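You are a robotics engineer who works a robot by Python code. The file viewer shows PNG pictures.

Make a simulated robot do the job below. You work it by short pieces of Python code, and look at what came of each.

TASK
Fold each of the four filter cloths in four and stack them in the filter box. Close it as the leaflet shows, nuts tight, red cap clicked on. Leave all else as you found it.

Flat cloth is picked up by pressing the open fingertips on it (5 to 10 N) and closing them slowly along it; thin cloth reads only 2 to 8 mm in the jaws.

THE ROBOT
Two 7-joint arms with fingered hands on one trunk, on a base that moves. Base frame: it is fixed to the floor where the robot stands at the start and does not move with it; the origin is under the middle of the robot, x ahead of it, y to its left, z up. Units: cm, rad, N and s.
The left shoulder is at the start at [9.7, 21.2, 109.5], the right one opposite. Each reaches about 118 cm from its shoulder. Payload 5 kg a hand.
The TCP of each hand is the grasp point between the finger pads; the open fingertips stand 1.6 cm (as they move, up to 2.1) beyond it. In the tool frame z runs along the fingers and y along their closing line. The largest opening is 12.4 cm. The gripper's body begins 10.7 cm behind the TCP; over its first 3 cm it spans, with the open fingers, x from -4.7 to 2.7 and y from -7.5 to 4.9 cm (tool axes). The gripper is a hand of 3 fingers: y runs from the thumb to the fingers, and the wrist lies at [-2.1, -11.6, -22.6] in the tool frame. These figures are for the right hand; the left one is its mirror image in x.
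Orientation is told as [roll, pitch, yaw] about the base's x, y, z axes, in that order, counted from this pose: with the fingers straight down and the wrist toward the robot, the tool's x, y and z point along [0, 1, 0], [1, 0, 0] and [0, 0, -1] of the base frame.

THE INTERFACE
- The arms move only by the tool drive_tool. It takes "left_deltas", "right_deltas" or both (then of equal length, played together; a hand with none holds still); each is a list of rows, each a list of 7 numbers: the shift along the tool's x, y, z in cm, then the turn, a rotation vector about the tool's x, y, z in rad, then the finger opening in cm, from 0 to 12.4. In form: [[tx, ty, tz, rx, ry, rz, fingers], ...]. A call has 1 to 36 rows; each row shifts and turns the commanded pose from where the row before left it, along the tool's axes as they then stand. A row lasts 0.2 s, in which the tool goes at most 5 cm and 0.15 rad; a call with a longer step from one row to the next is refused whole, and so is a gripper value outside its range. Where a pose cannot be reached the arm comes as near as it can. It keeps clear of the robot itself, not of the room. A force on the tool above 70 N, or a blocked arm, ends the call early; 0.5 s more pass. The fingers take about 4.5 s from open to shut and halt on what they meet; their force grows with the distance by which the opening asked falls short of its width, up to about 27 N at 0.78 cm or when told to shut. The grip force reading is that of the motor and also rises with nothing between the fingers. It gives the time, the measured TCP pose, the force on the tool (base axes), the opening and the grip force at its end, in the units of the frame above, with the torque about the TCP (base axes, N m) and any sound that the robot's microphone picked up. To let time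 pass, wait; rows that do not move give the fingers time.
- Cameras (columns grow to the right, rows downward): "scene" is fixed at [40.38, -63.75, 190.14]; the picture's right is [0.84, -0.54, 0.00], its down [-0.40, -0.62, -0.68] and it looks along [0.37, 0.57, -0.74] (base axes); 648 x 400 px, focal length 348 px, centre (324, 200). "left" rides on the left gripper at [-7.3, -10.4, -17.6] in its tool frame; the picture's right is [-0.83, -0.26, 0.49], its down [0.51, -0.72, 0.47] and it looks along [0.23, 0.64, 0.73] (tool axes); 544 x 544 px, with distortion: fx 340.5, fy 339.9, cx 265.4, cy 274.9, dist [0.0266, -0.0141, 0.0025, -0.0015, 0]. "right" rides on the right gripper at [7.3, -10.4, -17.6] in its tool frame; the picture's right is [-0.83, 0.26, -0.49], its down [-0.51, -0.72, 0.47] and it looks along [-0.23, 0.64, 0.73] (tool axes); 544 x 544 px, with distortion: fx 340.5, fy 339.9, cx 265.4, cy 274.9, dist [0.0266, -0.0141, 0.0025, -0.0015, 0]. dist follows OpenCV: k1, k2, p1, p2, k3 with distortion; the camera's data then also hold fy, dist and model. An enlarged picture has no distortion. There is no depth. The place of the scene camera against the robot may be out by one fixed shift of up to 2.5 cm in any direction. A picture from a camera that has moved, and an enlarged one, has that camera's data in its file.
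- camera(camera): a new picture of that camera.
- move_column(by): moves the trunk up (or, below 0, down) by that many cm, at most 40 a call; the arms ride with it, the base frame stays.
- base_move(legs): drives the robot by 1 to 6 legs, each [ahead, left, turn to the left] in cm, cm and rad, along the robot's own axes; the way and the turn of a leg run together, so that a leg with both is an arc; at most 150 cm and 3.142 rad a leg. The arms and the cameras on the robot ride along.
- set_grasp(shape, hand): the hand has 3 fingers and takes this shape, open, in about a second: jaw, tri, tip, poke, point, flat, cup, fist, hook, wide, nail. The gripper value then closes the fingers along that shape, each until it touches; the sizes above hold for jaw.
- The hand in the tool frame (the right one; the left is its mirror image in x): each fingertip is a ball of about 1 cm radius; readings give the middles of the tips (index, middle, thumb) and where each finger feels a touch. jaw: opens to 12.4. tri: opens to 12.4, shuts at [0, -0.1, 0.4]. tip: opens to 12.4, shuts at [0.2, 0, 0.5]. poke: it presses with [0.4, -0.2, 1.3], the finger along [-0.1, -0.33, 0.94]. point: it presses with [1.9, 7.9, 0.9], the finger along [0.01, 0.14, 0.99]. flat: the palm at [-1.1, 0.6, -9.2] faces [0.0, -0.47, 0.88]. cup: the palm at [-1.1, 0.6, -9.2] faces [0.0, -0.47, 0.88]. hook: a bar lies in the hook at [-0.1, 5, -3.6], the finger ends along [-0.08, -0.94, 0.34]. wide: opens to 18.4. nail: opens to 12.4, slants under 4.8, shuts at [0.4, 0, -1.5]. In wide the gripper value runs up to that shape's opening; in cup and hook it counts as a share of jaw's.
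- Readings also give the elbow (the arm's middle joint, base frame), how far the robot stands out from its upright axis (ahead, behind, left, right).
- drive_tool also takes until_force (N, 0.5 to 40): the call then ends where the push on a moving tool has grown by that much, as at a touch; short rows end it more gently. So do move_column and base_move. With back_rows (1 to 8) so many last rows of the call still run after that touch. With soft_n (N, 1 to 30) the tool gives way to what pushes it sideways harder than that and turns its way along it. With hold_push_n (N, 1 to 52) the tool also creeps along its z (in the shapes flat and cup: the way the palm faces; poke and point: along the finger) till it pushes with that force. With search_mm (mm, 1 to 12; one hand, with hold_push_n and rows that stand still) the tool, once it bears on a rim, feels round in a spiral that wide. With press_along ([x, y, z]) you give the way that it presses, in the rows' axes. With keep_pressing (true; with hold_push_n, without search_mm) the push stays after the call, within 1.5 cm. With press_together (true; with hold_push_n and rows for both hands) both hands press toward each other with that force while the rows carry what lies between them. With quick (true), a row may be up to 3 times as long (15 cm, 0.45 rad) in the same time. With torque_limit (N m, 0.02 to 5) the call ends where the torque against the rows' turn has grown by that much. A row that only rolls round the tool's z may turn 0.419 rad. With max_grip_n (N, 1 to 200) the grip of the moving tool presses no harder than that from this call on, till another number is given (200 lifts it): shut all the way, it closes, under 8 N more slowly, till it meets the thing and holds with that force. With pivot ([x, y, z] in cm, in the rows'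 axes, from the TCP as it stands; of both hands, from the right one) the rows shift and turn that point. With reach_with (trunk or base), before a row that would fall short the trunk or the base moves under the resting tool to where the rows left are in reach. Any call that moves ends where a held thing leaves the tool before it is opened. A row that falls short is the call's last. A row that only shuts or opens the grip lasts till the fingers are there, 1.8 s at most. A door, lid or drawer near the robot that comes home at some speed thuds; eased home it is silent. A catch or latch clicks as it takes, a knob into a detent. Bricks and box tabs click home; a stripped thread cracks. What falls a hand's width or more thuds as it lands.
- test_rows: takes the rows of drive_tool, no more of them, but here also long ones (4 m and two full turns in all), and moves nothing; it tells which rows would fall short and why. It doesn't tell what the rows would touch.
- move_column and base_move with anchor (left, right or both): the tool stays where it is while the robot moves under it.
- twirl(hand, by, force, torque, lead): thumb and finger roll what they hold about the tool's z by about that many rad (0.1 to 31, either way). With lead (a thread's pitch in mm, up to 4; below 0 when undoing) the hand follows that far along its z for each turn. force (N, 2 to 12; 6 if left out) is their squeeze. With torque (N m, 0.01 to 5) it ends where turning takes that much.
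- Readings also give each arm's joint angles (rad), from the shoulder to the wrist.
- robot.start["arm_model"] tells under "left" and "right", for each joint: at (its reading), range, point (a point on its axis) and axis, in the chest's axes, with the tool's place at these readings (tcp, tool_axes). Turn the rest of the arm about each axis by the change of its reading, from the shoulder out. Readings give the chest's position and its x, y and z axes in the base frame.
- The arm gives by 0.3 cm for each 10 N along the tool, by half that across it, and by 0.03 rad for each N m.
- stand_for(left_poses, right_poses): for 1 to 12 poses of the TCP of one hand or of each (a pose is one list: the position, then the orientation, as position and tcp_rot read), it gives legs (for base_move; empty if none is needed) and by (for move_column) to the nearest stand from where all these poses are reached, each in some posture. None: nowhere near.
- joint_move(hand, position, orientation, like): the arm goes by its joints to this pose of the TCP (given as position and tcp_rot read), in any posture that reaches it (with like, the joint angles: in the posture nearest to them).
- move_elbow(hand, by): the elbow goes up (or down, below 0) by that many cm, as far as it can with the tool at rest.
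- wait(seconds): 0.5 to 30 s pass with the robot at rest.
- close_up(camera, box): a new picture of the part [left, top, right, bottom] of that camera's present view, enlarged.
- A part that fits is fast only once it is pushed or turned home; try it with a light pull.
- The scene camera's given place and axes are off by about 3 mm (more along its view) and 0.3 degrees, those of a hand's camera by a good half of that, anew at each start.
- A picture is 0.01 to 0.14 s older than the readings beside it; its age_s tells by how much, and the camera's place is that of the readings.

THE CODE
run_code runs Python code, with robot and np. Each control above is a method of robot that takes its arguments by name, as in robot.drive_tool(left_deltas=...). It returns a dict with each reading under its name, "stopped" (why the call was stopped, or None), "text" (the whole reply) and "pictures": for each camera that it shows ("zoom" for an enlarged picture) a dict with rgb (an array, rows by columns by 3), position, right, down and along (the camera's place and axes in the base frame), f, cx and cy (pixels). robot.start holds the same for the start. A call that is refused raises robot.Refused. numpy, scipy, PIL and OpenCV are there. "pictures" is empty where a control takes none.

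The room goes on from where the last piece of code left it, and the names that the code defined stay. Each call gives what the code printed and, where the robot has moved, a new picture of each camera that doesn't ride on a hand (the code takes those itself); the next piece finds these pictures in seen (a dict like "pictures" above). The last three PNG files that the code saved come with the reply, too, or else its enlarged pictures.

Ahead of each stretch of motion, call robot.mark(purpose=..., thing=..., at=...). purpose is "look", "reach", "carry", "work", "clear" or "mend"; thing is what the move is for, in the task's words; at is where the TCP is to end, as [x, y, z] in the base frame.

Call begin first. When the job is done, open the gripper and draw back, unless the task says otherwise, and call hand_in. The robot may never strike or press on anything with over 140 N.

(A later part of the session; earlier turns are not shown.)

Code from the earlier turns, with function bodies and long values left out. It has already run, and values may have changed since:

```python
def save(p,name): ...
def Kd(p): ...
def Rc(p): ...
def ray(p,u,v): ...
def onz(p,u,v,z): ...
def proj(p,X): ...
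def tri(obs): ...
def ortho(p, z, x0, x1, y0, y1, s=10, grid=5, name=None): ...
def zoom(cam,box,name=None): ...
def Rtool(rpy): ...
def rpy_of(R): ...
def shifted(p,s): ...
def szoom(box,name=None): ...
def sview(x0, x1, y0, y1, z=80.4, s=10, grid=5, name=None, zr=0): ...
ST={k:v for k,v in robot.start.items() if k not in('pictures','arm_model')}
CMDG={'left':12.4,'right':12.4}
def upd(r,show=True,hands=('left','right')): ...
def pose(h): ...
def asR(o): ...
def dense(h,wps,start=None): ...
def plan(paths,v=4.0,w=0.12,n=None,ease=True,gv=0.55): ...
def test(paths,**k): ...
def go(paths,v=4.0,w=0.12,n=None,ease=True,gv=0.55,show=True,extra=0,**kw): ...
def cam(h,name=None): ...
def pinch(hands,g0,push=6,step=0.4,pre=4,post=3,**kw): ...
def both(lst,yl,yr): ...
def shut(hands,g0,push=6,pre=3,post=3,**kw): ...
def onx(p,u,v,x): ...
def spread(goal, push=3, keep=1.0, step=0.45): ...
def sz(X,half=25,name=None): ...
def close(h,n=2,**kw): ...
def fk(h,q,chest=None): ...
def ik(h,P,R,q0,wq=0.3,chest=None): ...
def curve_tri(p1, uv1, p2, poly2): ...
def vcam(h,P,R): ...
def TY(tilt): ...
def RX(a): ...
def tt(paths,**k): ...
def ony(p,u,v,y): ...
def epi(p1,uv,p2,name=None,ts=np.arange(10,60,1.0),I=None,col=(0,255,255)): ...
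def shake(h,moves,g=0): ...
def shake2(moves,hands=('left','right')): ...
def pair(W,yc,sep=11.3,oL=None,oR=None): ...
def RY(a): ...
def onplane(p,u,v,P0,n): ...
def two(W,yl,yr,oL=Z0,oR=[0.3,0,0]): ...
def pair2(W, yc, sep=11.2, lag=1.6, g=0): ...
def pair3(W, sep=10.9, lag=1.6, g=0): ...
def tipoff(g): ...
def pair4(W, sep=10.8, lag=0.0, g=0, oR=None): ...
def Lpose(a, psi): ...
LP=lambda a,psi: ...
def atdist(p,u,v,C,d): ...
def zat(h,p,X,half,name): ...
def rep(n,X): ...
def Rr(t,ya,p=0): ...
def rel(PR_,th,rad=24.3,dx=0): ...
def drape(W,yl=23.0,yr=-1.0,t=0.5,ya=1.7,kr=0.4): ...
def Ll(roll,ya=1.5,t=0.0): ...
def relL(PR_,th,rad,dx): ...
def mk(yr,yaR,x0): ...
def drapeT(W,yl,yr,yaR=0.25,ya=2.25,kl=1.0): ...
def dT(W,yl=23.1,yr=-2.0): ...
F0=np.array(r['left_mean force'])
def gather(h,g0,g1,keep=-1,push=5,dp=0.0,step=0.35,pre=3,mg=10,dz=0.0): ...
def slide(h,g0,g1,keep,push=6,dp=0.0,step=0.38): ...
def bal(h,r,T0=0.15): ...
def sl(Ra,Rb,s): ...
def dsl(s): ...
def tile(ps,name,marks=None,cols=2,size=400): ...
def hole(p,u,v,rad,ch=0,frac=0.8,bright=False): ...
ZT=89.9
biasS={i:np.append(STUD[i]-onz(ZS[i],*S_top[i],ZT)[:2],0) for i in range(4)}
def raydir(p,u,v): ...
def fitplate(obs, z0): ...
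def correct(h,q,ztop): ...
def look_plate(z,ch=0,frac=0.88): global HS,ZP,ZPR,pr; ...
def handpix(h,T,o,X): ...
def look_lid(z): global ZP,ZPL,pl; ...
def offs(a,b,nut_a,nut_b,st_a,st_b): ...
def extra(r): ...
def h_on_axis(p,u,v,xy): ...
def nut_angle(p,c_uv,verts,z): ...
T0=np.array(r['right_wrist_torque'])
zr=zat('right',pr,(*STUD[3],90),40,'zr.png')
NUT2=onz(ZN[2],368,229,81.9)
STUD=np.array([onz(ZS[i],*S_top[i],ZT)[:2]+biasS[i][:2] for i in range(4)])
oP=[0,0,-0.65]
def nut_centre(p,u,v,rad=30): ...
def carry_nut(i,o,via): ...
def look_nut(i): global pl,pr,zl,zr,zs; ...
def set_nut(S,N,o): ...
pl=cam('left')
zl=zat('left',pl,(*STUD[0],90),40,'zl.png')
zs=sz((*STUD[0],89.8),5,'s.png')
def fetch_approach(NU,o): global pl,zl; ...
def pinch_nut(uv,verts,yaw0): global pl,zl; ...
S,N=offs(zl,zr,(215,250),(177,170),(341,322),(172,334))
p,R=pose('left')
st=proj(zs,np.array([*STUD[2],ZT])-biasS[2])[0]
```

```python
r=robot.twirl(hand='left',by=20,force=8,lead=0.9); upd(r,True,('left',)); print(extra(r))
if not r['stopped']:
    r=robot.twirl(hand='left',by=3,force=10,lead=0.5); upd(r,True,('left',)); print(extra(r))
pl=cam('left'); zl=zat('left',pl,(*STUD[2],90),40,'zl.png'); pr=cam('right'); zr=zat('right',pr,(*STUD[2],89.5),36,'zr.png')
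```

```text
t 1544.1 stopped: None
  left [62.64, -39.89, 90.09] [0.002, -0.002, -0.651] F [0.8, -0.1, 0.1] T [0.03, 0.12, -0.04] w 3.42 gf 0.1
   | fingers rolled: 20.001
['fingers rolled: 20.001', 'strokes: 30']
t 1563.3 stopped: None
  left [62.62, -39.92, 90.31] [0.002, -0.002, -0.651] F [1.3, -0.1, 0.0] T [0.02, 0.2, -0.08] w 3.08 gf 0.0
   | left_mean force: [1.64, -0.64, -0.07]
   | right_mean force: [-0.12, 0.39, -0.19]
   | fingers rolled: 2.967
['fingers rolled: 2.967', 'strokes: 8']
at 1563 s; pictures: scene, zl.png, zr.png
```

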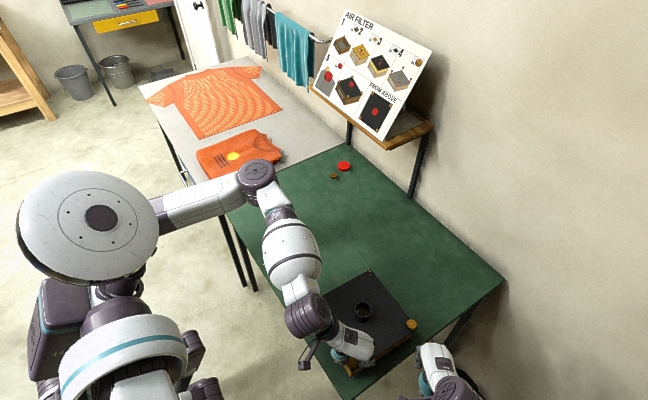

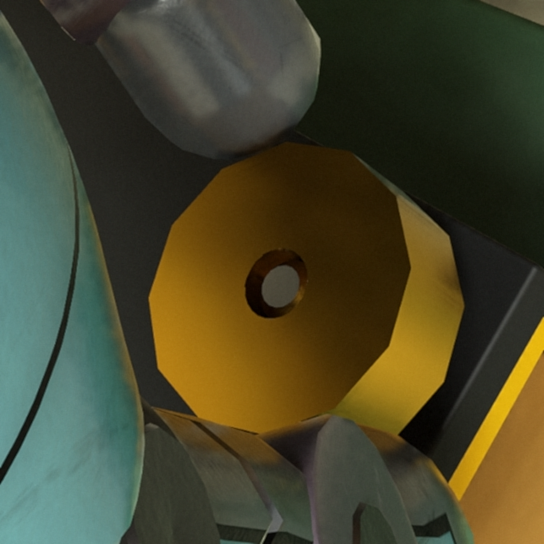

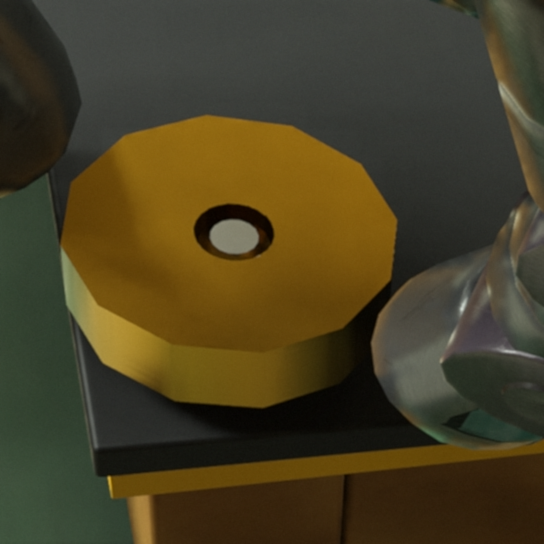

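```python
NU=NUT2+np.array([0.15,0.4,0])
p,R0=pose('left'); CMDG['left']=3.2
robot.mark(purpose='reach', thing='brass nut', at=[NU[0],NU[1],81.8])
P={'left':[(p+np.array([0,0,3.2]),R0,3.9),((66,-26,96),oP,4.2),((82,2,94),oP,4.2),((NU[0]-6,NU[1]-4,88),oP,4.2),((NU[0]-0.8,NU[1]-0.3,85.3),oP,4.0)]}
if tt(P): r=go(P,v=3.6,w=0.12,extra=1)
pl=cam('left'); zl=zat('left',pl,(NU[0],NU[1],81.9),50,'zl.png')
zs=sz((111.5,35,81.5),8,'s.png')
```

```text
26 every row is in reach
t 1569.3 stopped: None
  left [103.64, 31.53, 85.16] [-0.002, 0.0, -0.651] F [1.4, -0.3, -0.5] T [0.02, 0.19, -0.07] w 3.91 gf 0.0
at 1569 s; pictures: scene, zl.png, s.png
```

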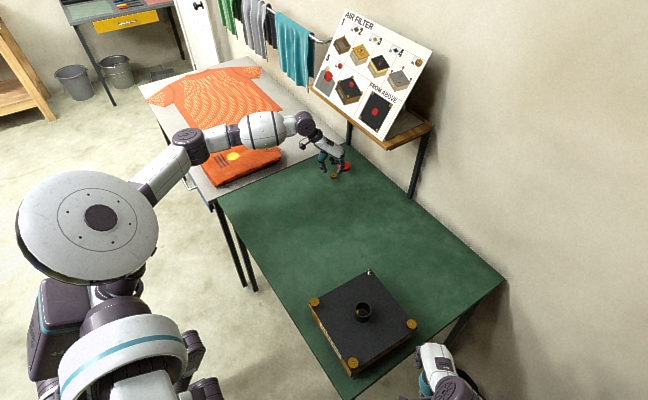

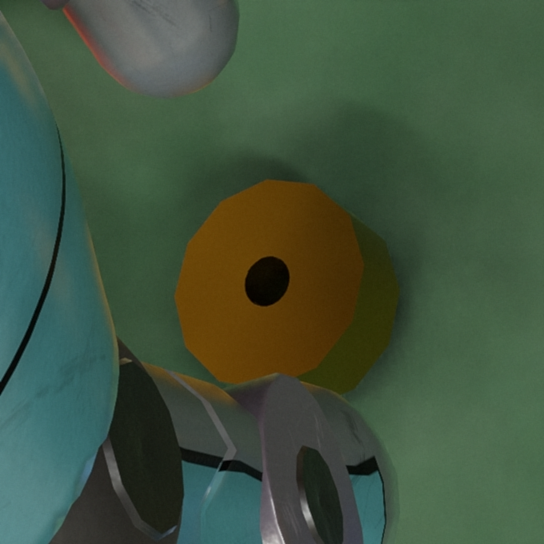

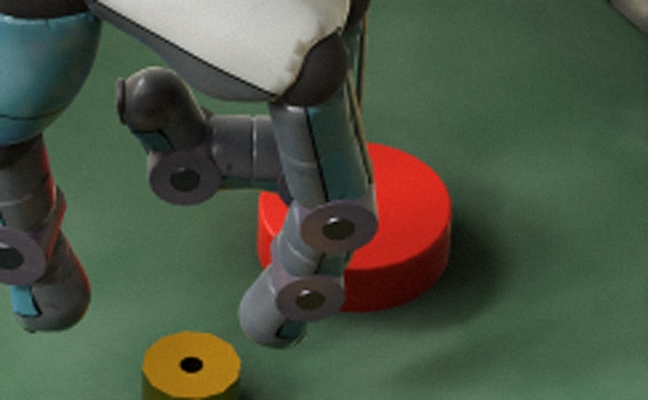

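```python
o1=pinch_nut((267,281),[(268,180),(315,184),(352,216),(363,266),(354,318),(174,293),(189,243),(222,202)],-0.65)
if o1 is not None and 2.0<ST['left_grip_width']<2.8:
    r=carry_nut(1,oP,[(99,25,87.5),(88,2,94.5)])
    look_nut(1)
```

```text
(np.float64(266.8702953097858), np.float64(280.9994209612044), np.float64(23.446133443265364)) [104.548  31.85   81.95 ] -0.7241054803897575
2 every row is in reach
t 1570.8 stopped: None
  left [104.65, 31.84, 81.83] [0.0, 0.0, -0.721] F [1.2, 0.3, -0.4] T [-0.08, 0.18, -0.1] w 3.38 gf 0.1
t 1572.3 stopped: None
  left [104.64, 31.85, 81.82] [0.0, 0.0, -0.719] F [1.4, 0.2, -0.2] T [-0.05, 0.21, -0.11] w 2.17 gf 8.3
   | left_mean force: [1.32, 0.14, -0.11]
   | left_touch: [[-0.17, 1.2, 0.55], -, [0.11, -1.32, 0.32]]
   | right_mean force: [0.07, 0.47, 0.15]
   tips [[-0.2, 1.9, 0.54], [1.3, -0.56, -6.43], [0.02, -2.27, 0.32]]
17 every row is in reach
t 1577.2 stopped: None
  left [83.93, -19.67, 93.6] [-0.005, 0.002, -0.653] F [1.1, 0.3, -0.7] T [-0.06, 0.17, -0.09] w 2.17 gf 8.1
   | left_mean force: [1.13, -0.04, -0.94]
   | left_touch: [[-0.23, 1.26, 0.51], -, [0.04, -1.42, 0.31]]
   | right_mean force: [-0.01, 0.35, 0.11]
at 1577 s; pictures: scene, zl.png, s.png, zr.png
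```

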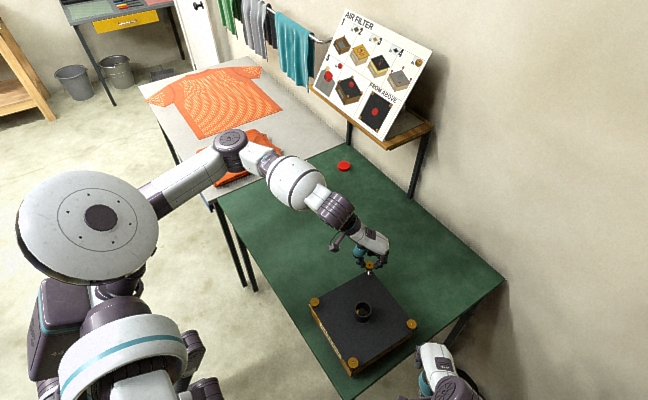

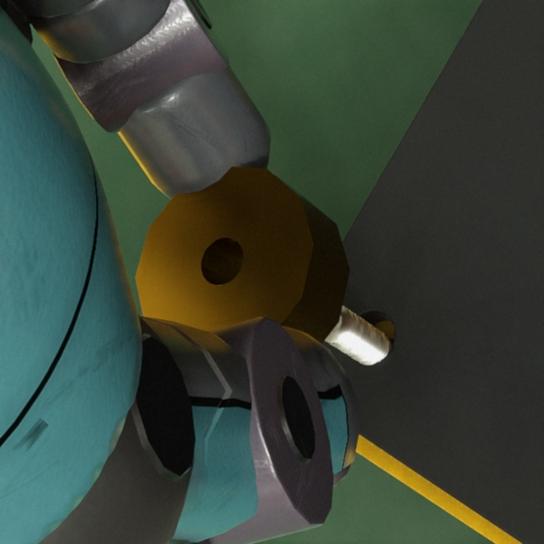

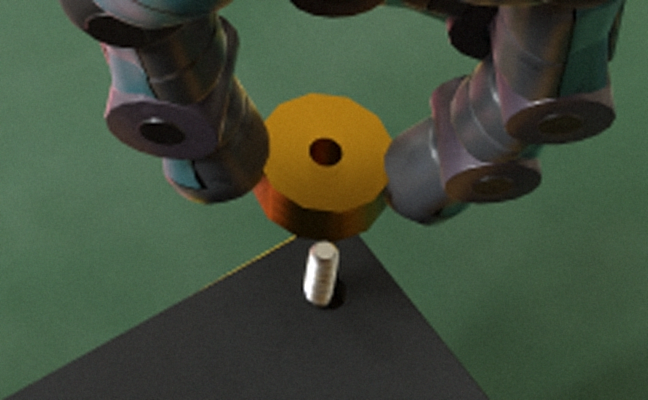

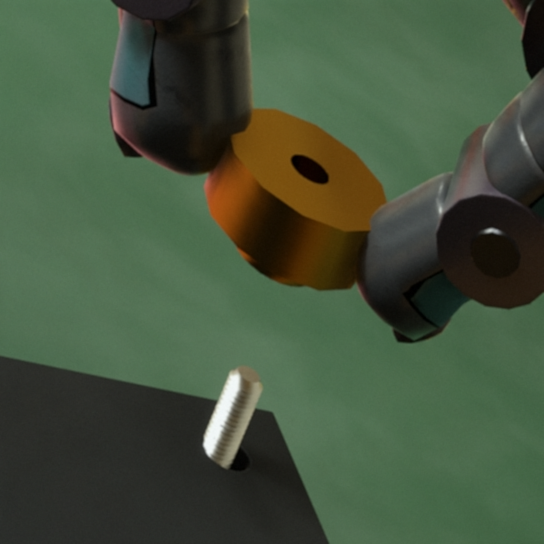

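```python
S,N=offs(zr,zs,(310,169),(325,152),(249,375),(324,250))
S_,N_=offs(zl,zr,(222,261),(310,169),(329,319),(249,375))
d=((N-S)+(N_-S_))/2; print(d)
if np.abs(d[:2]).max()<0.6 and 3.3<d[2]<4.7:
    T,r=set_nut(np.zeros(3),d,oP); sank=T[2]-r['left_position'][2]-0.3; print('sank',sank)
    look_nut(1)
```

```text
stud [ 84.12  -19.729  89.774] [0.13, 0.13] nut [ 83.847 -19.555  93.486] res [0.013, 0.013] nut-stud [-0.274  0.174  3.712]
stud [ 84.233 -19.693  89.716] [0.06, 0.06] nut [ 83.952 -19.542  93.446] res [0.008, 0.008] nut-stud [-0.281  0.152  3.73 ]
[-0.278  0.163  3.721]
t 1581.5 stopped: stopped in row 12 (left hand): the force on the tool changed by as much as was asked; the commanded pose now lies on the row's line, as far along as the tool got
  left [84.25, -19.78, 90.31] [0.003, 0.004, -0.653] F [1.6, 0.0, 0.4] T [-0.04, 0.15, -0.07] w 2.17 gf 7.7
   | left_touch: [[-0.33, 1.25, 0.54], -, [-0.01, -1.36, 0.37]]
sank 1.1890071800111712
at 1582 s; pictures: scene, zl.png, s.png, zr.png
```

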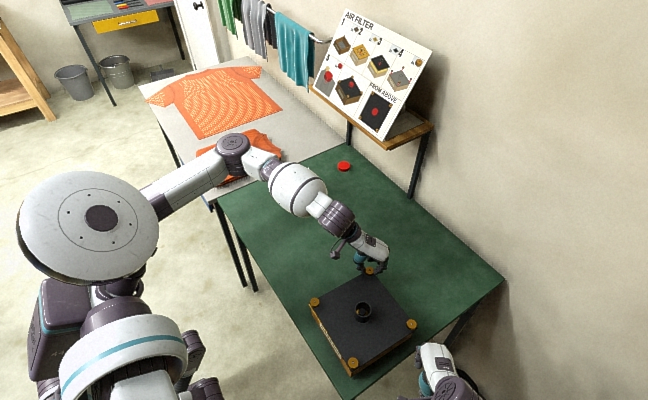

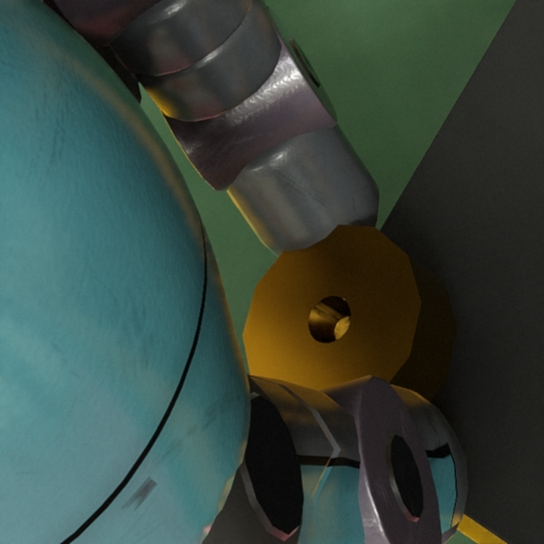

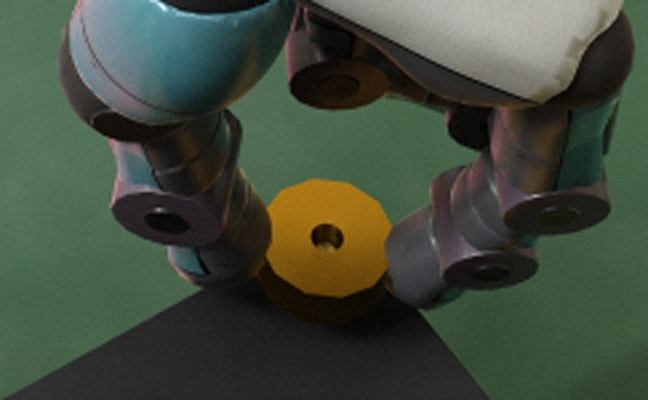

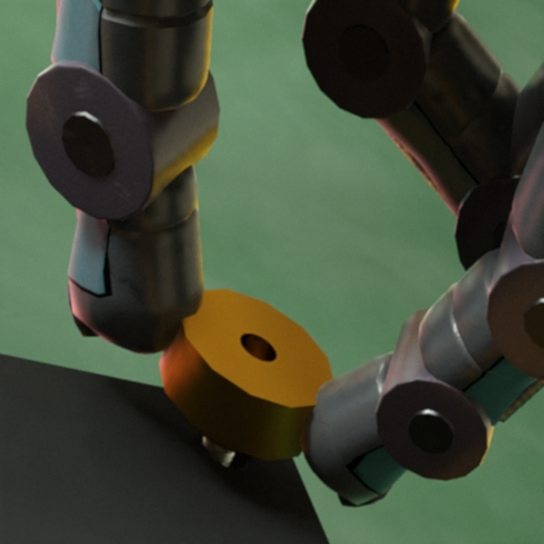

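```python
r=robot.twirl(hand='left',by=20,force=8,lead=0.9); upd(r,True,('left',)); print(extra(r))
if not r['stopped']:
    r=robot.twirl(hand='left',by=3,force=10,lead=0.5); upd(r,True,('left',)); print(extra(r))
pl=cam('left'); zl=zat('left',pl,(*STUD[1],90),40,'zl.png'); pr=cam('right'); zr=zat('right',pr,(*STUD[1],89.3),22,'zr.png')
zc=sz((111.5,35,81.5),6,'s.png')
```

```text
t 1640.8 stopped: None
  left [84.23, -19.86, 90.21] [0.004, 0.003, -0.649] F [1.1, 0.4, -0.3] T [-0.08, 0.15, -0.08] w 3.0 gf 0.1
   | fingers rolled: 19.792
['fingers rolled: 19.792', 'strokes: 30']
t 1655.9 stopped: None
  left [84.23, -19.8, 90.31] [0.004, 0.003, -0.649] F [0.9, 0.5, 0.0] T [-0.08, 0.15, -0.08] w 3.46 gf 0.1
   | left_mean force: [0.23, 0.94, -0.02]
   | right_mean force: [-0.12, 0.42, -0.3]
   | fingers rolled: 2.985
['fingers rolled: 2.985', 'strokes: 6']
at 1656 s; pictures: scene, zl.png, zr.png, s.png
```

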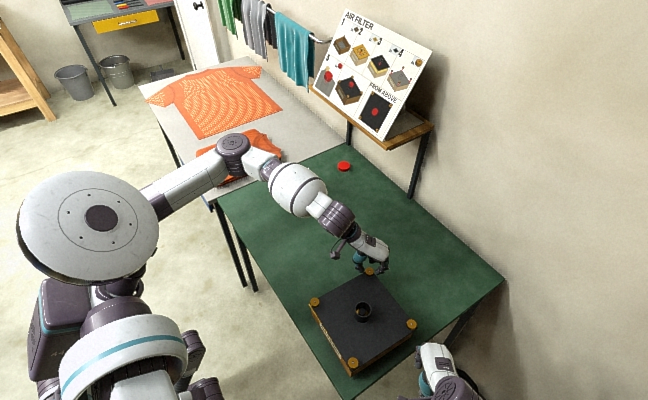

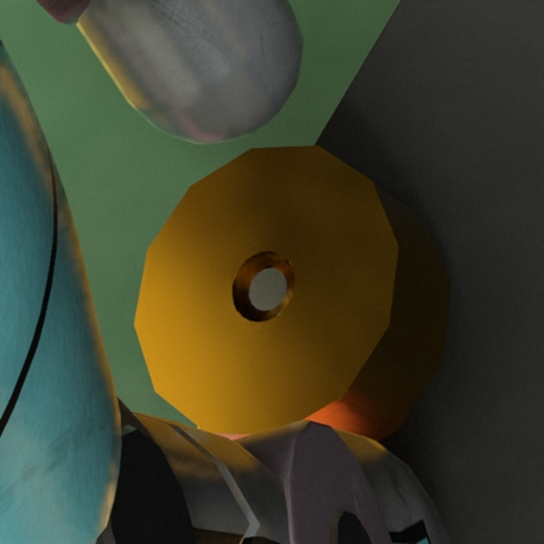

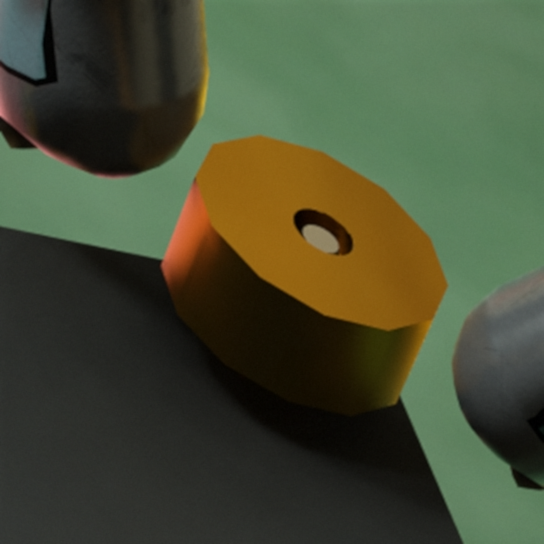

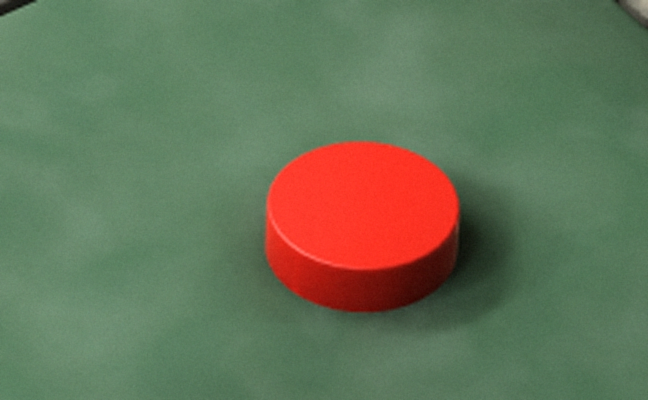

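```python
for z in (81.8,82.1,82.4):
    c=onz(zc,363,205,z); b=min(np.arange(79,82,0.02),key=lambda zz:np.linalg.norm(onz(zc,361,311,zz)[:2]-onz(zc,362,270,z)[:2]))
    print(z,c,'dia',192*np.dot(c-np.array(zc['position']),zc['along'])/zc['f'],'bottom',round(b,2))
oT=[0,0,0.8]
for i in (2,0,1):
    print(i,end=' '); tt({'left':[((84.2,-19.8,94),oP,4),((90,5,95),oP,4),((98,25,90),oP,4),((98,25,90),oP,4),((98,25,90),oP,4)],
        'right':[((70,-48,97),oT,4),((STUD[i][0],-40,96),oT,4),((*STUD[i],95),oT,4),((*STUD[i],89.65),oT,4),((*STUD[i],89.65),[0,0,-0.25],4)]})
```

```text
81.8 [112.153  34.463  81.8  ] dia 5.54477862941756 bottom 80.22
82.1 [111.949  34.193  82.1  ] dia 5.529286123160367 bottom 80.52
82.4 [111.744  33.923  82.4  ] dia 5.5137936169031745 bottom 80.82
2 33 every row is in reach
0 33 right hand would fall short: row 30 (row 30: joint 4 at its end (1 is at the shoulder); short by 0.2 cm and 0.052 rad; the last pose is in reach with the trunk moved by 5.0 cm; with reach_with the robot looks for a place from which the rows are in reach)
1 33 every row is in reach
at 1656 s; pictures: scene
```

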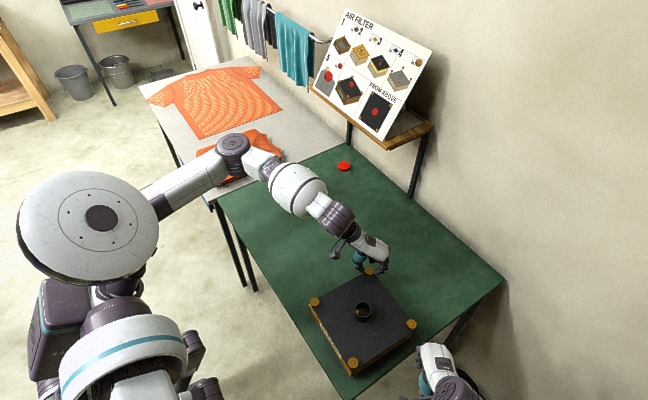

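```python
CAP=np.array([112.1,34.4,81.9])
p,R0=pose('left'); CMDG['left']=3.5
oT=[0,0,1.0]
robot.mark(purpose='reach', thing='brass nut', at=[*STUD[2],89.65])
P={'left':[(p+np.array([0,0,3.2]),R0,4.2),((92,5,94),[0,0,-0.5],6),((104,28,88),[0,0,-0.3],8)],
   'right':[((69,-50,97),[0,0,0.9],4.0),((64,-42,95),oT,4.0),((STUD[2][0]+0.1,STUD[2][1],92.3),oT,4.0)]}
if tt(P): r=go(P,v=3.2,w=0.12,extra=1)
pr=cam('right'); zr=zat('right',pr,(*STUD[2],90),50,'zr.png')
```

```text
18 every row is in reach
t 1660.4 stopped: None
  left [104.02, 28.03, 88.03] [-0.004, -0.005, -0.307] F [1.1, 0.4, 0.1] T [-0.06, 0.18, -0.08] w 7.68 gf 0.0
  right [62.78, -39.9, 92.32] [-0.004, -0.002, 1.0] F [0.1, 0.5, 0.2] T [-0.12, 0.07, -0.02] w 4.03 gf 0.0
at 1660 s; pictures: scene, zr.png
```

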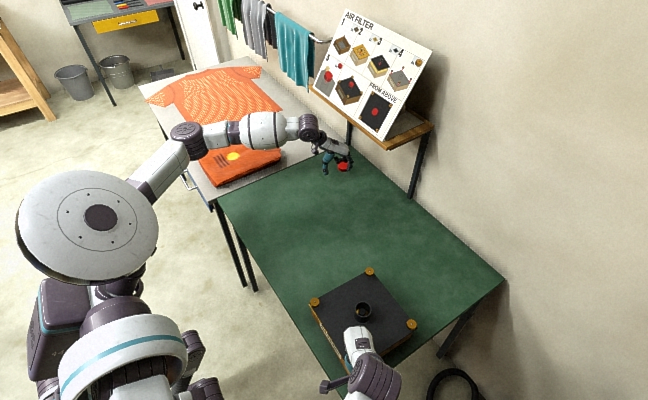

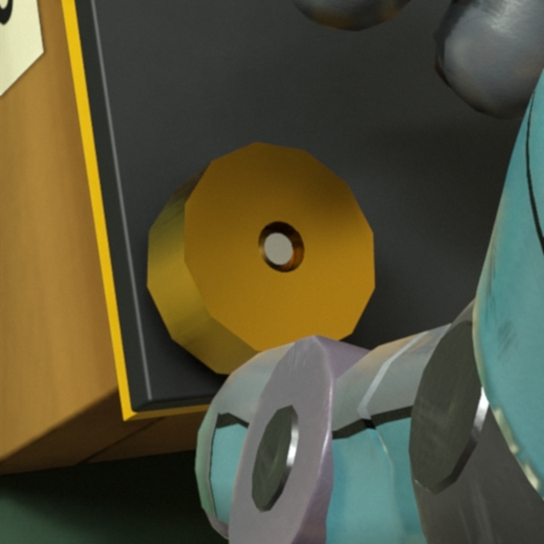

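```python
def grip_nut(i,uv,verts,o):
    global pr,zr,F0,T0
    zz=min(np.arange(89,91,0.02),key=lambda z:abs(np.mean([np.linalg.norm(onz(zr,u,v,z)-onz(zr,*uv,z)) for u,v in verts])-1.385))
    c=onz(zr,*uv,89.95); R=Rtool(o); print('size height',round(zz,2),c,'angle',nut_angle(zr,uv,verts,89.95))
    F0=np.array(ST['right_mean force'] if 'right_mean force' in ST else ST['right_force'])
    F0=np.array(ST['right_force'])
    T=c-0.0*R[:,0]-0.2*R[:,1]
    r=go({'right':[((T[0],T[1],91.2),o,3.7),((T[0],T[1],89.65),o,3.0)]},v=0.9,w=0.1,extra=2)
    F0=np.array(r['right_mean force']); T0=np.array(r['right_wrist_torque'])
    r=close('right',2,max_grip_n=26); CMDG['right']=0
    print('lateral (tool)',(np.array(r['right_mean force'])-F0)@R)
    pr=cam('right'); zr=zat('right',pr,(*STUD[i],90),40,'zr.png')
    return r
r=grip_nut(2,(281,246),[(257,142),(305,149),(348,183),(373,233),(375,286),(352,332),(209,163),(186,205),(185,260),(211,315)],oT)
```

```text
size height 89.78 [ 62.835 -39.577  89.95 ] angle 0.04181346883820499
t 1662.0 stopped: None
  right [62.71, -39.73, 89.66] [0.005, -0.002, 1.0] F [0.2, 0.5, 0.0] T [-0.1, 0.07, -0.01] w 3.0 gf 0.0
   | left_mean force: [1.08, 0.25, 0.17]
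   | right_mean force: [-0.02, 0.29, 0.02]
t 1663.6 stopped: None
  right [62.67, -39.75, 89.63] [0.005, -0.002, 1.0] F [-1.1, 0.7, -0.1] T [-0.12, 0.04, -0.05] w 1.86 gf 18.1
   | left_mean force: [1.05, 0.24, 0.16]
   | right_mean force: [-0.07, 0.9, 0.12]
   | right_touch: [[0.94, 1.05, 0.45], [-1.02, 1.18, 0.4], [-0.14, -1.32, 0.29]]
   tips [[1.22, 1.62, 0.37], [-1.28, 1.89, 0.43], [0.14, -2.03, 0.3]]
lateral (tool) [ 0.372  0.486 -0.1  ]
at 1664 s; pictures: scene, zr.png
```

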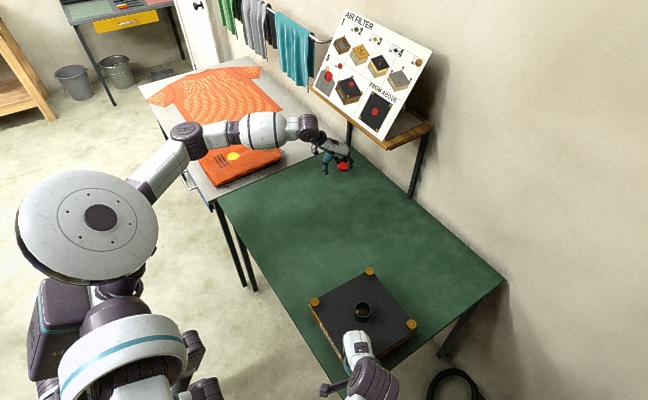

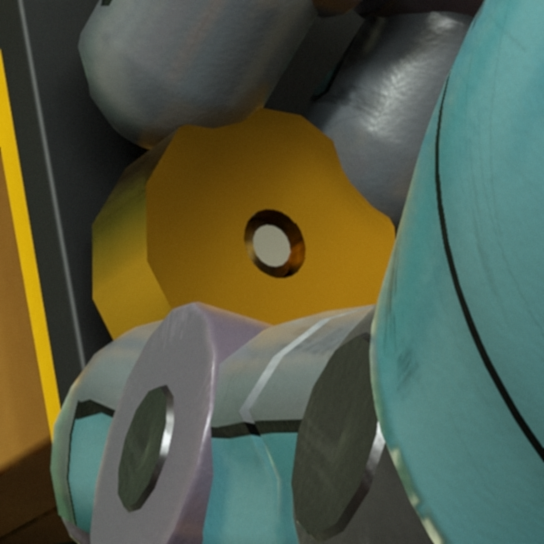

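```python
def tighten(i,maxturn=1.0,target=0.28):
    global pr,zr
    robot.mark(purpose='work', thing='brass nut', at=[float(v) for v in pose('right')[0]])
    done=0
    while done<maxturn-1e-6:
        n=8 if done==0 else 3
        r=robot.drive_tool(right_deltas=[[0,0,0,0,0,0.05,0]]*n+[[0,0,0,0,0,0,0]],torque_limit=0.36,pivot=[0,0.1,0]); upd(r,False,('right',))
        done+=0.05*n; p,R=pose('right')
        tq=r['right_wrist_torque'][2]-T0[2]; lat=(np.array(r['right_force'])-F0)@R
        print(round(done,2),'yaw',r['right_tcp_rot'][2],'torque',round(tq,3),'lat',np.round(lat,1),'w',r['right_grip_width'],r.get('right_touch'),r['stopped'],[l for l in extra(r) if 'sound' in l])
        if tq>=target or r['stopped'] or np.hypot(*lat[:2])>4.5: break
    pr=cam('right'); zr=zat('right',pr,(*STUD[i],90),40,'zr.png')
    return r
r=tighten(2)
```

```text
0.4 yaw 0.606 torque 0.21 lat [ 3.5 -2.3 -0.1] w 1.6 [[0.79, 0.8, 0.42], [-0.94, 1.29, 0.35], [-0.33, -1.04, 0.27]] None []
0.55 yaw 0.459 torque 0.25 lat [ 2.3 -1.9  0.1] w 1.6 [[0.76, 0.96, 0.43], [-0.88, 1.26, 0.37], [-0.22, -1.11, 0.35]] None []
0.7 yaw 0.309 torque 0.28 lat [ 2.8 -2.8  0.2] w 1.6 [[0.84, 1.07, 0.42], [-0.78, 1.29, 0.44], [0.07, -1.23, 0.28]] None []
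at 1668 s; pictures: scene, zr.png
```

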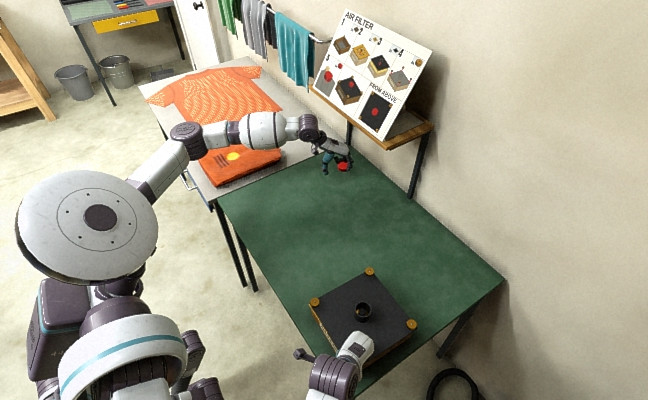

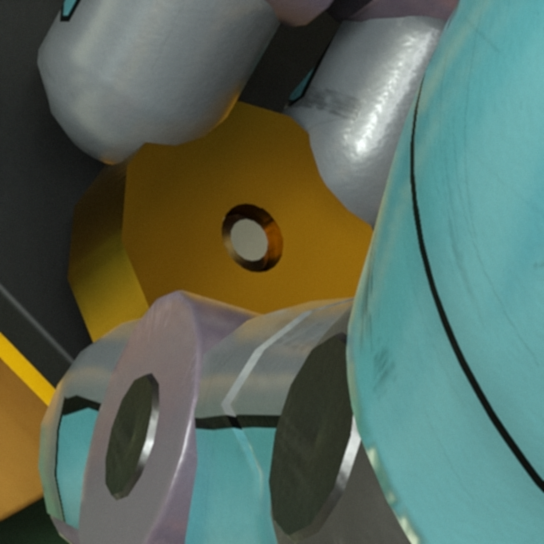

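```python
def last_turn(dx=0.06,dy=-0.06,n=3):
    r=robot.drive_tool(right_deltas=[[dx,dy,0,0,0,0.05,0]]+[[0,0,0,0,0,0.05,0]]*(n-1)+[[0,0,0,0,0,0,0]],torque_limit=0.15,pivot=[0,0.1,0]); upd(r,False,('right',))
    p,R=pose('right'); print('yaw',r['right_tcp_rot'][2],'torque',round(r['right_wrist_torque'][2]-T0[2],3),'lat',np.round((np.array(r['right_force'])-F0)@R,1),'w',r['right_grip_width'],r.get('right_touch'),r['stopped'],[l for l in extra(r) if 'sound' in l])
    return r
def next_nut(j,o,via):
    global pr,zr
    p0,R0=pose('right'); CMDG['right']=1.6
    robot.mark(purpose='clear', thing='brass nut', at=[p0[0],p0[1],93])
    r=go({'right':[(p0,R0,2.8),(p0+np.array([0,0,0.3]),R0,3.8)]},v=1.0,w=0.1,show=False)
    robot.mark(purpose='reach', thing='brass nut', at=[*STUD[j],89.65])
    P={'right':[(p0+np.array([0,0,3.0]),R0,4.0)]+[(v,oo,4.0) for v,oo in via]+[((STUD[j][0]+0.1,STUD[j][1]+0.1,92.3),o,4.0)]}
    if tt(P): r=go(P,v=2.6,w=0.13,extra=1)
    pr=cam('right'); zr=zat('right',pr,(*STUD[j],90),50,'zr.png')
    return r
r=last_turn()
oT=[0,0,1.35]
r=next_nut(0,oT,[((62.5,-31,94.5),[0,0,0.8])])
```

```text
yaw 0.162 torque 0.36 lat [ 0.4 -0.2 -0.3] w 1.6 [[0.83, 1.0, 0.41], [-0.86, 1.33, 0.36], [0.06, -1.25, 0.31]] None []
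13 every row is in reach
t 1673.9 stopped: None
  right [63.37, -19.08, 92.16] [0.002, 0.0, 1.347] F [0.1, 0.2, -0.2] T [-0.03, 0.06, -0.01] w 3.95 gf 0.0
at 1674 s; pictures: scene, zr.png
```

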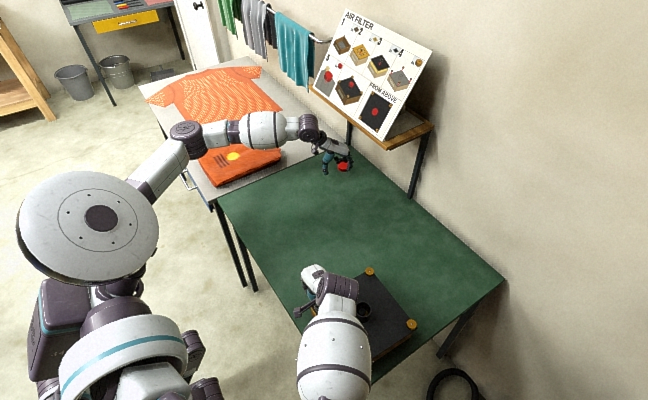

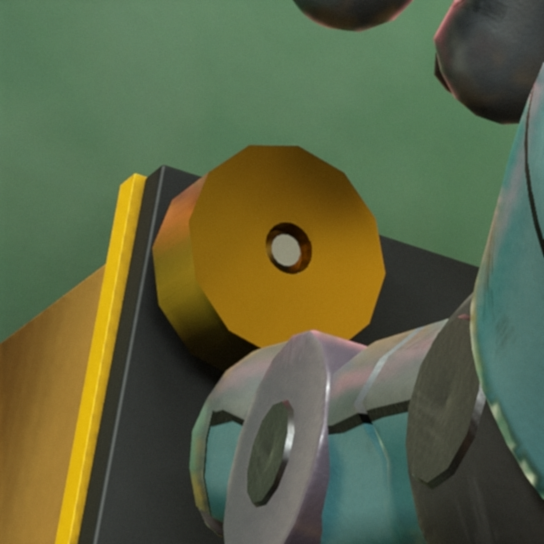

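```python
r=grip_nut(0,(289,248),[(249,146),(297,146),(343,172),(375,218),(386,273),(371,323),(208,174),(189,224),(195,281),(226,330)],oT)
p,R=pose('right'); lat=(np.array(r['right_mean force'])-F0)@R
if np.hypot(*lat[:2])<3: r=tighten(0)
```

```text
size height 89.88 [ 63.378 -18.841  89.95 ] angle 0.01983321254375923
t 1675.6 stopped: None
  right [63.38, -19.08, 89.74] [0.003, 0.0, 1.345] F [0.2, 0.3, 0.2] T [-0.08, 0.08, 0.0] w 3.0 gf 0.1
   | left_mean force: [1.29, 0.36, 0.02]
   | right_mean force: [0.13, 0.0, 0.32]
t 1677.1 stopped: None
  right [63.36, -19.15, 89.71] [0.004, 0.0, 1.348] F [-0.3, -2.1, 0.1] T [-0.1, 0.08, 0.05] w 1.75 gf 26.1
   | left_mean force: [1.32, 0.37, 0.05]
   | right_mean force: [0.01, -0.39, 0.3]
   | right_touch: [[0.78, 1.18, 0.39], [-0.79, 1.06, 0.45], [0.12, -1.18, 0.34]]
   tips [[1.29, 1.67, 0.41], [-1.26, 1.61, 0.41], [-0.03, -2.05, 0.26]]
lateral (tool) [ 0.032 -0.407  0.02 ]
0.4 yaw 0.956 torque 0.12 lat [-0.3 -2.1 -0.1] w 1.63 [[0.8, 1.23, 0.42], [-0.97, 1.04, 0.49], [-0.08, -1.26, 0.3]] None []
0.55 yaw 0.806 torque 0.17 lat [-0.4 -3.1  0.4] w 1.63 [[0.61, 1.17, 0.41], [-0.94, 1.09, 0.4], [-0.03, -1.19, 0.32]] None []
0.7 yaw 0.658 torque 0.2 lat [ 1.1 -2.5  0.3] w 1.63 [[0.72, 1.32, 0.46], [-0.93, 1.16, 0.38], [0.0, -1.17, 0.3]] None []
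0.85 yaw 0.511 torque 0.26 lat [ 0.  -1.5  0.1] w 1.6 [[0.76, 1.2, 0.37], [-0.89, 1.1, 0.53], [-0.09, -1.14, 0.37]] None []
1.0 yaw 0.362 torque 0.37 lat [-0.9 -0.2  0. ] w 1.6 [[0.76, 1.18, 0.39], [-0.91, 1.08, 0.49], [-0.02, -1.28, 0.32]] None []
at 1683 s; pictures: scene, zr.png
```

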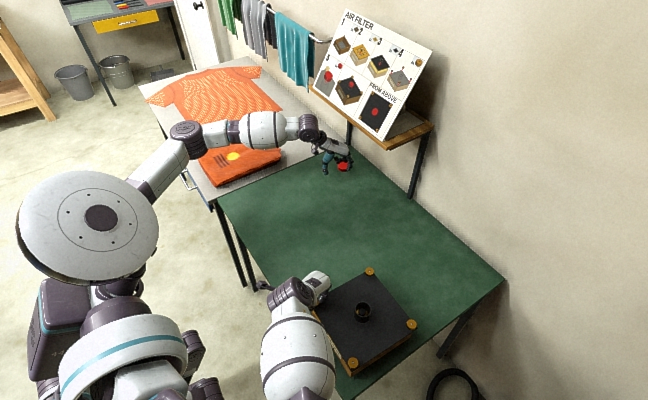

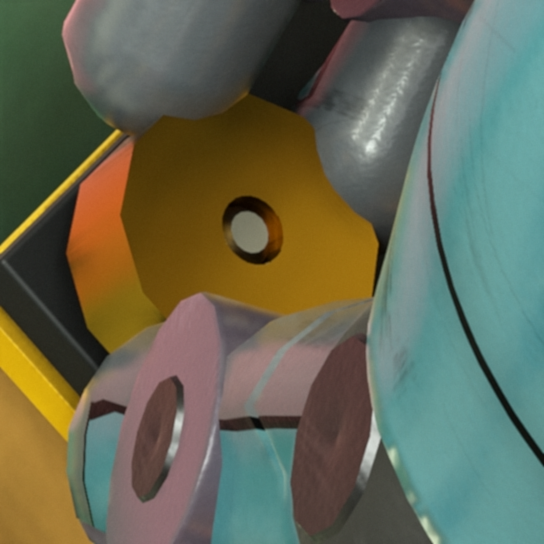

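```python
oT=[0,0,1.35]
r=next_nut(1,oT,[((73,-18.5,95),[0,0,0.85])])
```

```text
11 every row is in reach
t 1687.7 stopped: None
  right [84.04, -19.58, 92.38] [-0.005, -0.005, 1.351] F [0.3, 0.5, 0.0] T [-0.11, 0.1, 0.0] w 4.1 gf 0.0
at 1688 s; pictures: scene, zr.png
```

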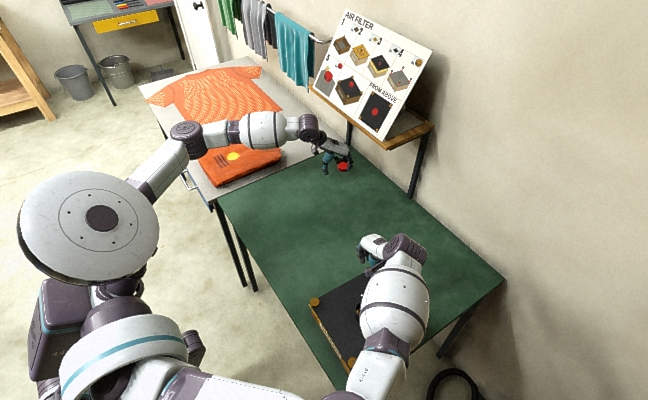

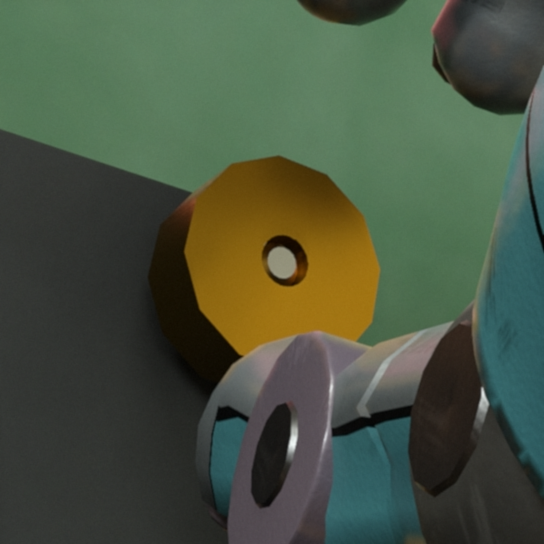

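```python
r=grip_nut(1,(285,260),[(278,155),(326,175),(365,217),(380,270),(373,322),(231,165),(197,200),(185,252),(200,309),(239,354)],oT)
p,R=pose('right'); lat=(np.array(r['right_mean force'])-F0)@R
if np.hypot(*lat[:2])<3: r=tighten(1,maxturn=1.3,target=0.32)
```

```text
size height 89.74 [ 84.136 -19.466  89.95 ] angle 0.17697683811242362
t 1689.2 stopped: None
  right [84.13, -19.73, 89.64] [-0.004, 0.003, 1.351] F [0.2, 0.1, -0.2] T [-0.04, 0.07, -0.01] w 2.74 gf 0.0
   | left_mean force: [1.12, 0.6, -0.14]
   | right_mean force: [0.18, 0.19, -0.31]
t 1690.4 stopped: None
  right [84.08, -19.77, 89.55] [-0.002, 0.003, 1.351] F [-1.3, -1.5, -0.1] T [-0.06, 0.05, 0.0] w 1.67 gf 26.2
   | left_mean force: [1.14, 0.62, -0.14]
   | right_mean force: [-0.24, 0.0, -0.1]
   | right_touch: [[0.83, 1.23, 0.49], [-0.81, 1.17, 0.46], [0.01, -1.18, 0.27]]
   tips [[1.19, 1.7, 0.56], [-1.28, 1.68, 0.34], [0.08, -1.83, 0.32]]
lateral (tool) [ 0.368 -0.277 -0.21 ]
0.4 yaw 0.957 torque 0.22 lat [ 3.1 -1.6 -0.3] w 1.44 [[0.69, 1.18, 0.49], [-0.89, 1.24, 0.33], [-0.09, -1.15, 0.22]] None []
0.55 yaw 0.815 torque 0.27 lat [ 3.5 -0.2 -0.2] w 1.48 [[0.83, 1.18, 0.54], [-0.9, 1.14, 0.36], [-0.13, -1.19, 0.26]] None []
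0.7 yaw 0.663 torque 0.36 lat [ 3.6 -1.5 -0.3] w 1.52 [[0.77, 1.21, 0.43], [-0.92, 1.15, 0.41], [0.02, -1.17, 0.3]] None []
at 1695 s; pictures: scene, zr.png
```

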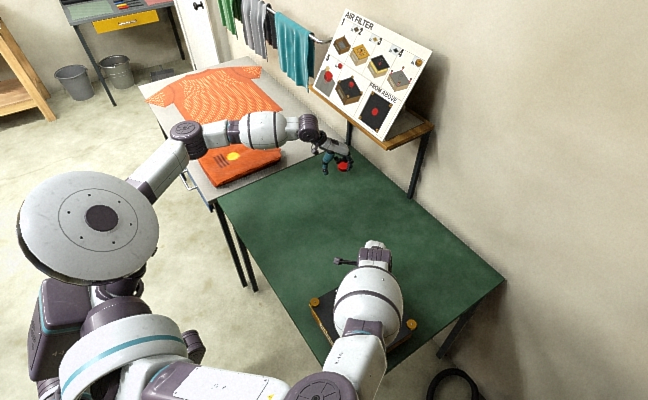

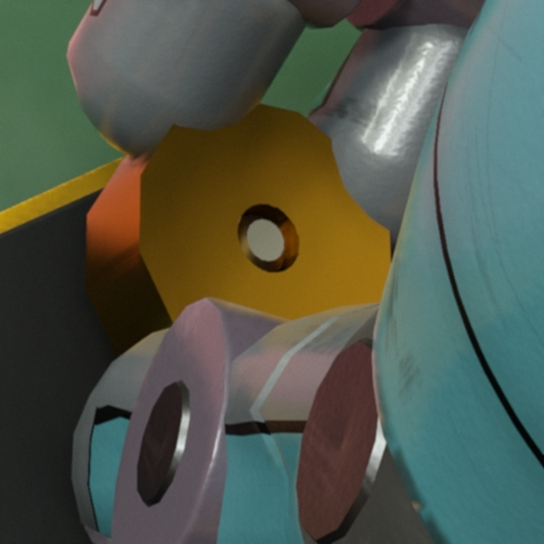

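```python
oT=[0,0,1.1]
r=next_nut(3,oT,[((85,-30,94.5),[0,0,0.9])])
```

```text
8 every row is in reach
t 1700.1 stopped: None
  right [83.41, -40.32, 92.34] [-0.005, 0.0, 1.098] F [-0.1, 0.4, 0.1] T [-0.1, 0.03, -0.03] w 4.07 gf 0.1
at 1700 s; pictures: scene, zr.png
```

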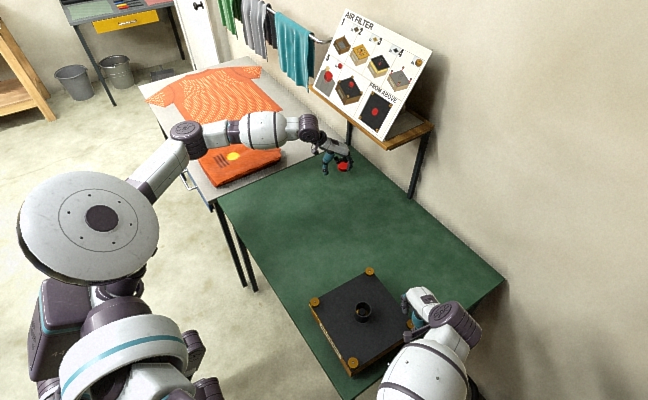

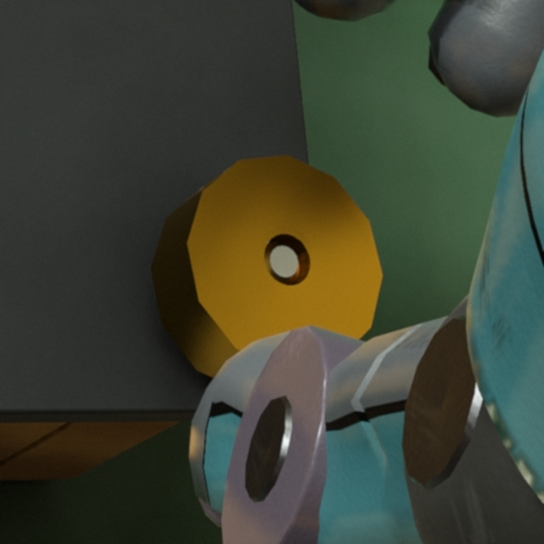

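```python
r=grip_nut(3,(287,259),[(288,155),(335,179),(370,222),(383,276),(372,326),(240,160),(203,191),(187,242),(198,300),(235,346)],oT)
p,R=pose('right'); lat=(np.array(r['right_mean force'])-F0)@R
if np.hypot(*lat[:2])<3: r=tighten(3,maxturn=0.85,target=0.31)
```

```text
size height 89.76 [ 83.577 -40.234  89.95 ] angle -0.15418766549715324
t 1702.0 stopped: None
  right [83.48, -40.43, 89.66] [0.003, 0.0, 1.096] F [0.1, 0.4, 0.0] T [-0.09, 0.06, -0.01] w 2.85 gf 0.0
   | left_mean force: [1.1, 0.34, -0.09]
   | right_mean force: [0.03, 0.07, -0.02]
t 1703.8 stopped: None
  right [83.46, -40.51, 89.63] [0.003, 0.0, 1.094] F [-0.3, -1.4, 0.2] T [-0.1, 0.04, -0.06] w 1.79 gf 22.2
   | left_mean force: [1.1, 0.39, -0.12]
   | right_mean force: [0.07, -0.01, 0.17]
   | right_touch: [[0.76, 1.15, 0.55], [-0.82, 1.3, 0.39], [0.03, -1.19, 0.25]]
   tips [[1.18, 1.59, 0.49], [-1.25, 1.84, 0.37], [-0.07, -1.93, 0.31]]
lateral (tool) [-0.072 -0.053 -0.19 ]
0.4 yaw 0.707 torque 0.32 lat [ 2.3 -1.5  0.1] w 1.63 [[0.66, 1.12, 0.41], [-0.85, 1.26, 0.4], [-0.23, -1.13, 0.3]] None []
at 1707 s; pictures: scene, zr.png
```

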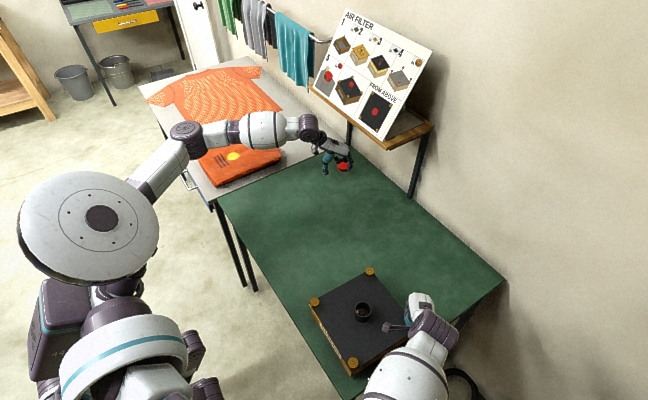

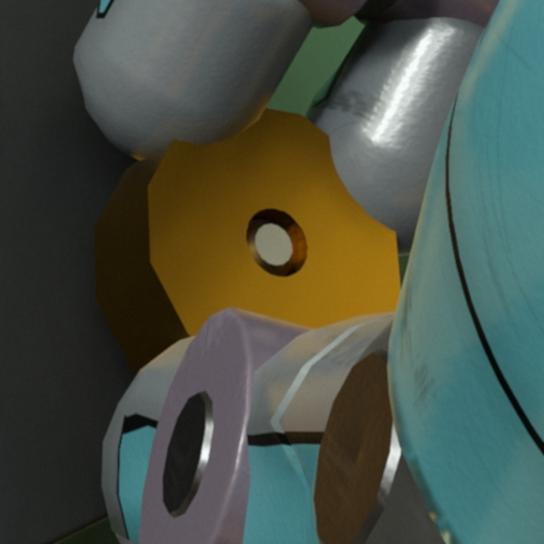

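```python
print('angle',nut_angle(zr,(277,242),[(149,184),(151,261),(397,232)],89.95))
r=last_turn(0.05,-0.03,2)
p0,R0=pose('right'); CMDG['right']=1.6
robot.mark(purpose='clear', thing='brass nut', at=[74,-53,97])
r=go({'right':[(p0,R0,2.8),(p0+np.array([0,0,0.3]),R0,3.8)]},v=1.0,w=0.1,show=False)
robot.mark(purpose='reach', thing='red cap', at=[112.1,34.6,81.85])
r=robot.set_grasp(shape='tri',hand='left'); upd(r,False,('left',)); CMDG['left']=r['left_grip_width']
oC=[0,0,-0.25]
P={'right':[(p0+np.array([0,0,3.2]),R0,4.0),((79,-48,96.5),[0,0,0.7],4.0),((74,-53,97),[0,0,0.75],4.0)],
   'left':[((107,30.5,87.3),oC,10.5),((110,33.2,86.2),oC,9.0),((111.6,34.4,85.0),oC,7.4)]}
if tt(P): r=go(P,v=2.2,w=0.12,extra=1)
pl=cam('left'); zl=zat('left',pl,CAP,80,'zl.png'); print(r['left_fingertips'])
```

```text
angle 0.2602568939577356
yaw 0.613 torque 0.36 lat [ 0.8  0.1 -0. ] w 1.56 [[0.76, 1.2, 0.35], [-0.86, 1.24, 0.5], [0.02, -1.27, 0.28]] None []
9 every row is in reach
t 1713.5 stopped: None
  right [74.0, -52.89, 97.09] [-0.004, 0.005, 0.752] F [0.1, 0.2, 0.2] T [-0.08, 0.08, -0.02] w 3.95 gf 0.0
  left [111.59, 34.4, 84.96] [0.001, 0.004, -0.244] F [1.1, 0.4, -0.1] T [-0.08, 0.17, -0.07] w 7.22 gf 0.1
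[[-1.28, 4.64, 0.49], [1.32, 4.66, 0.48], [-0.03, -4.57, 0.32]]
at 1713 s; pictures: scene, zl.png
```

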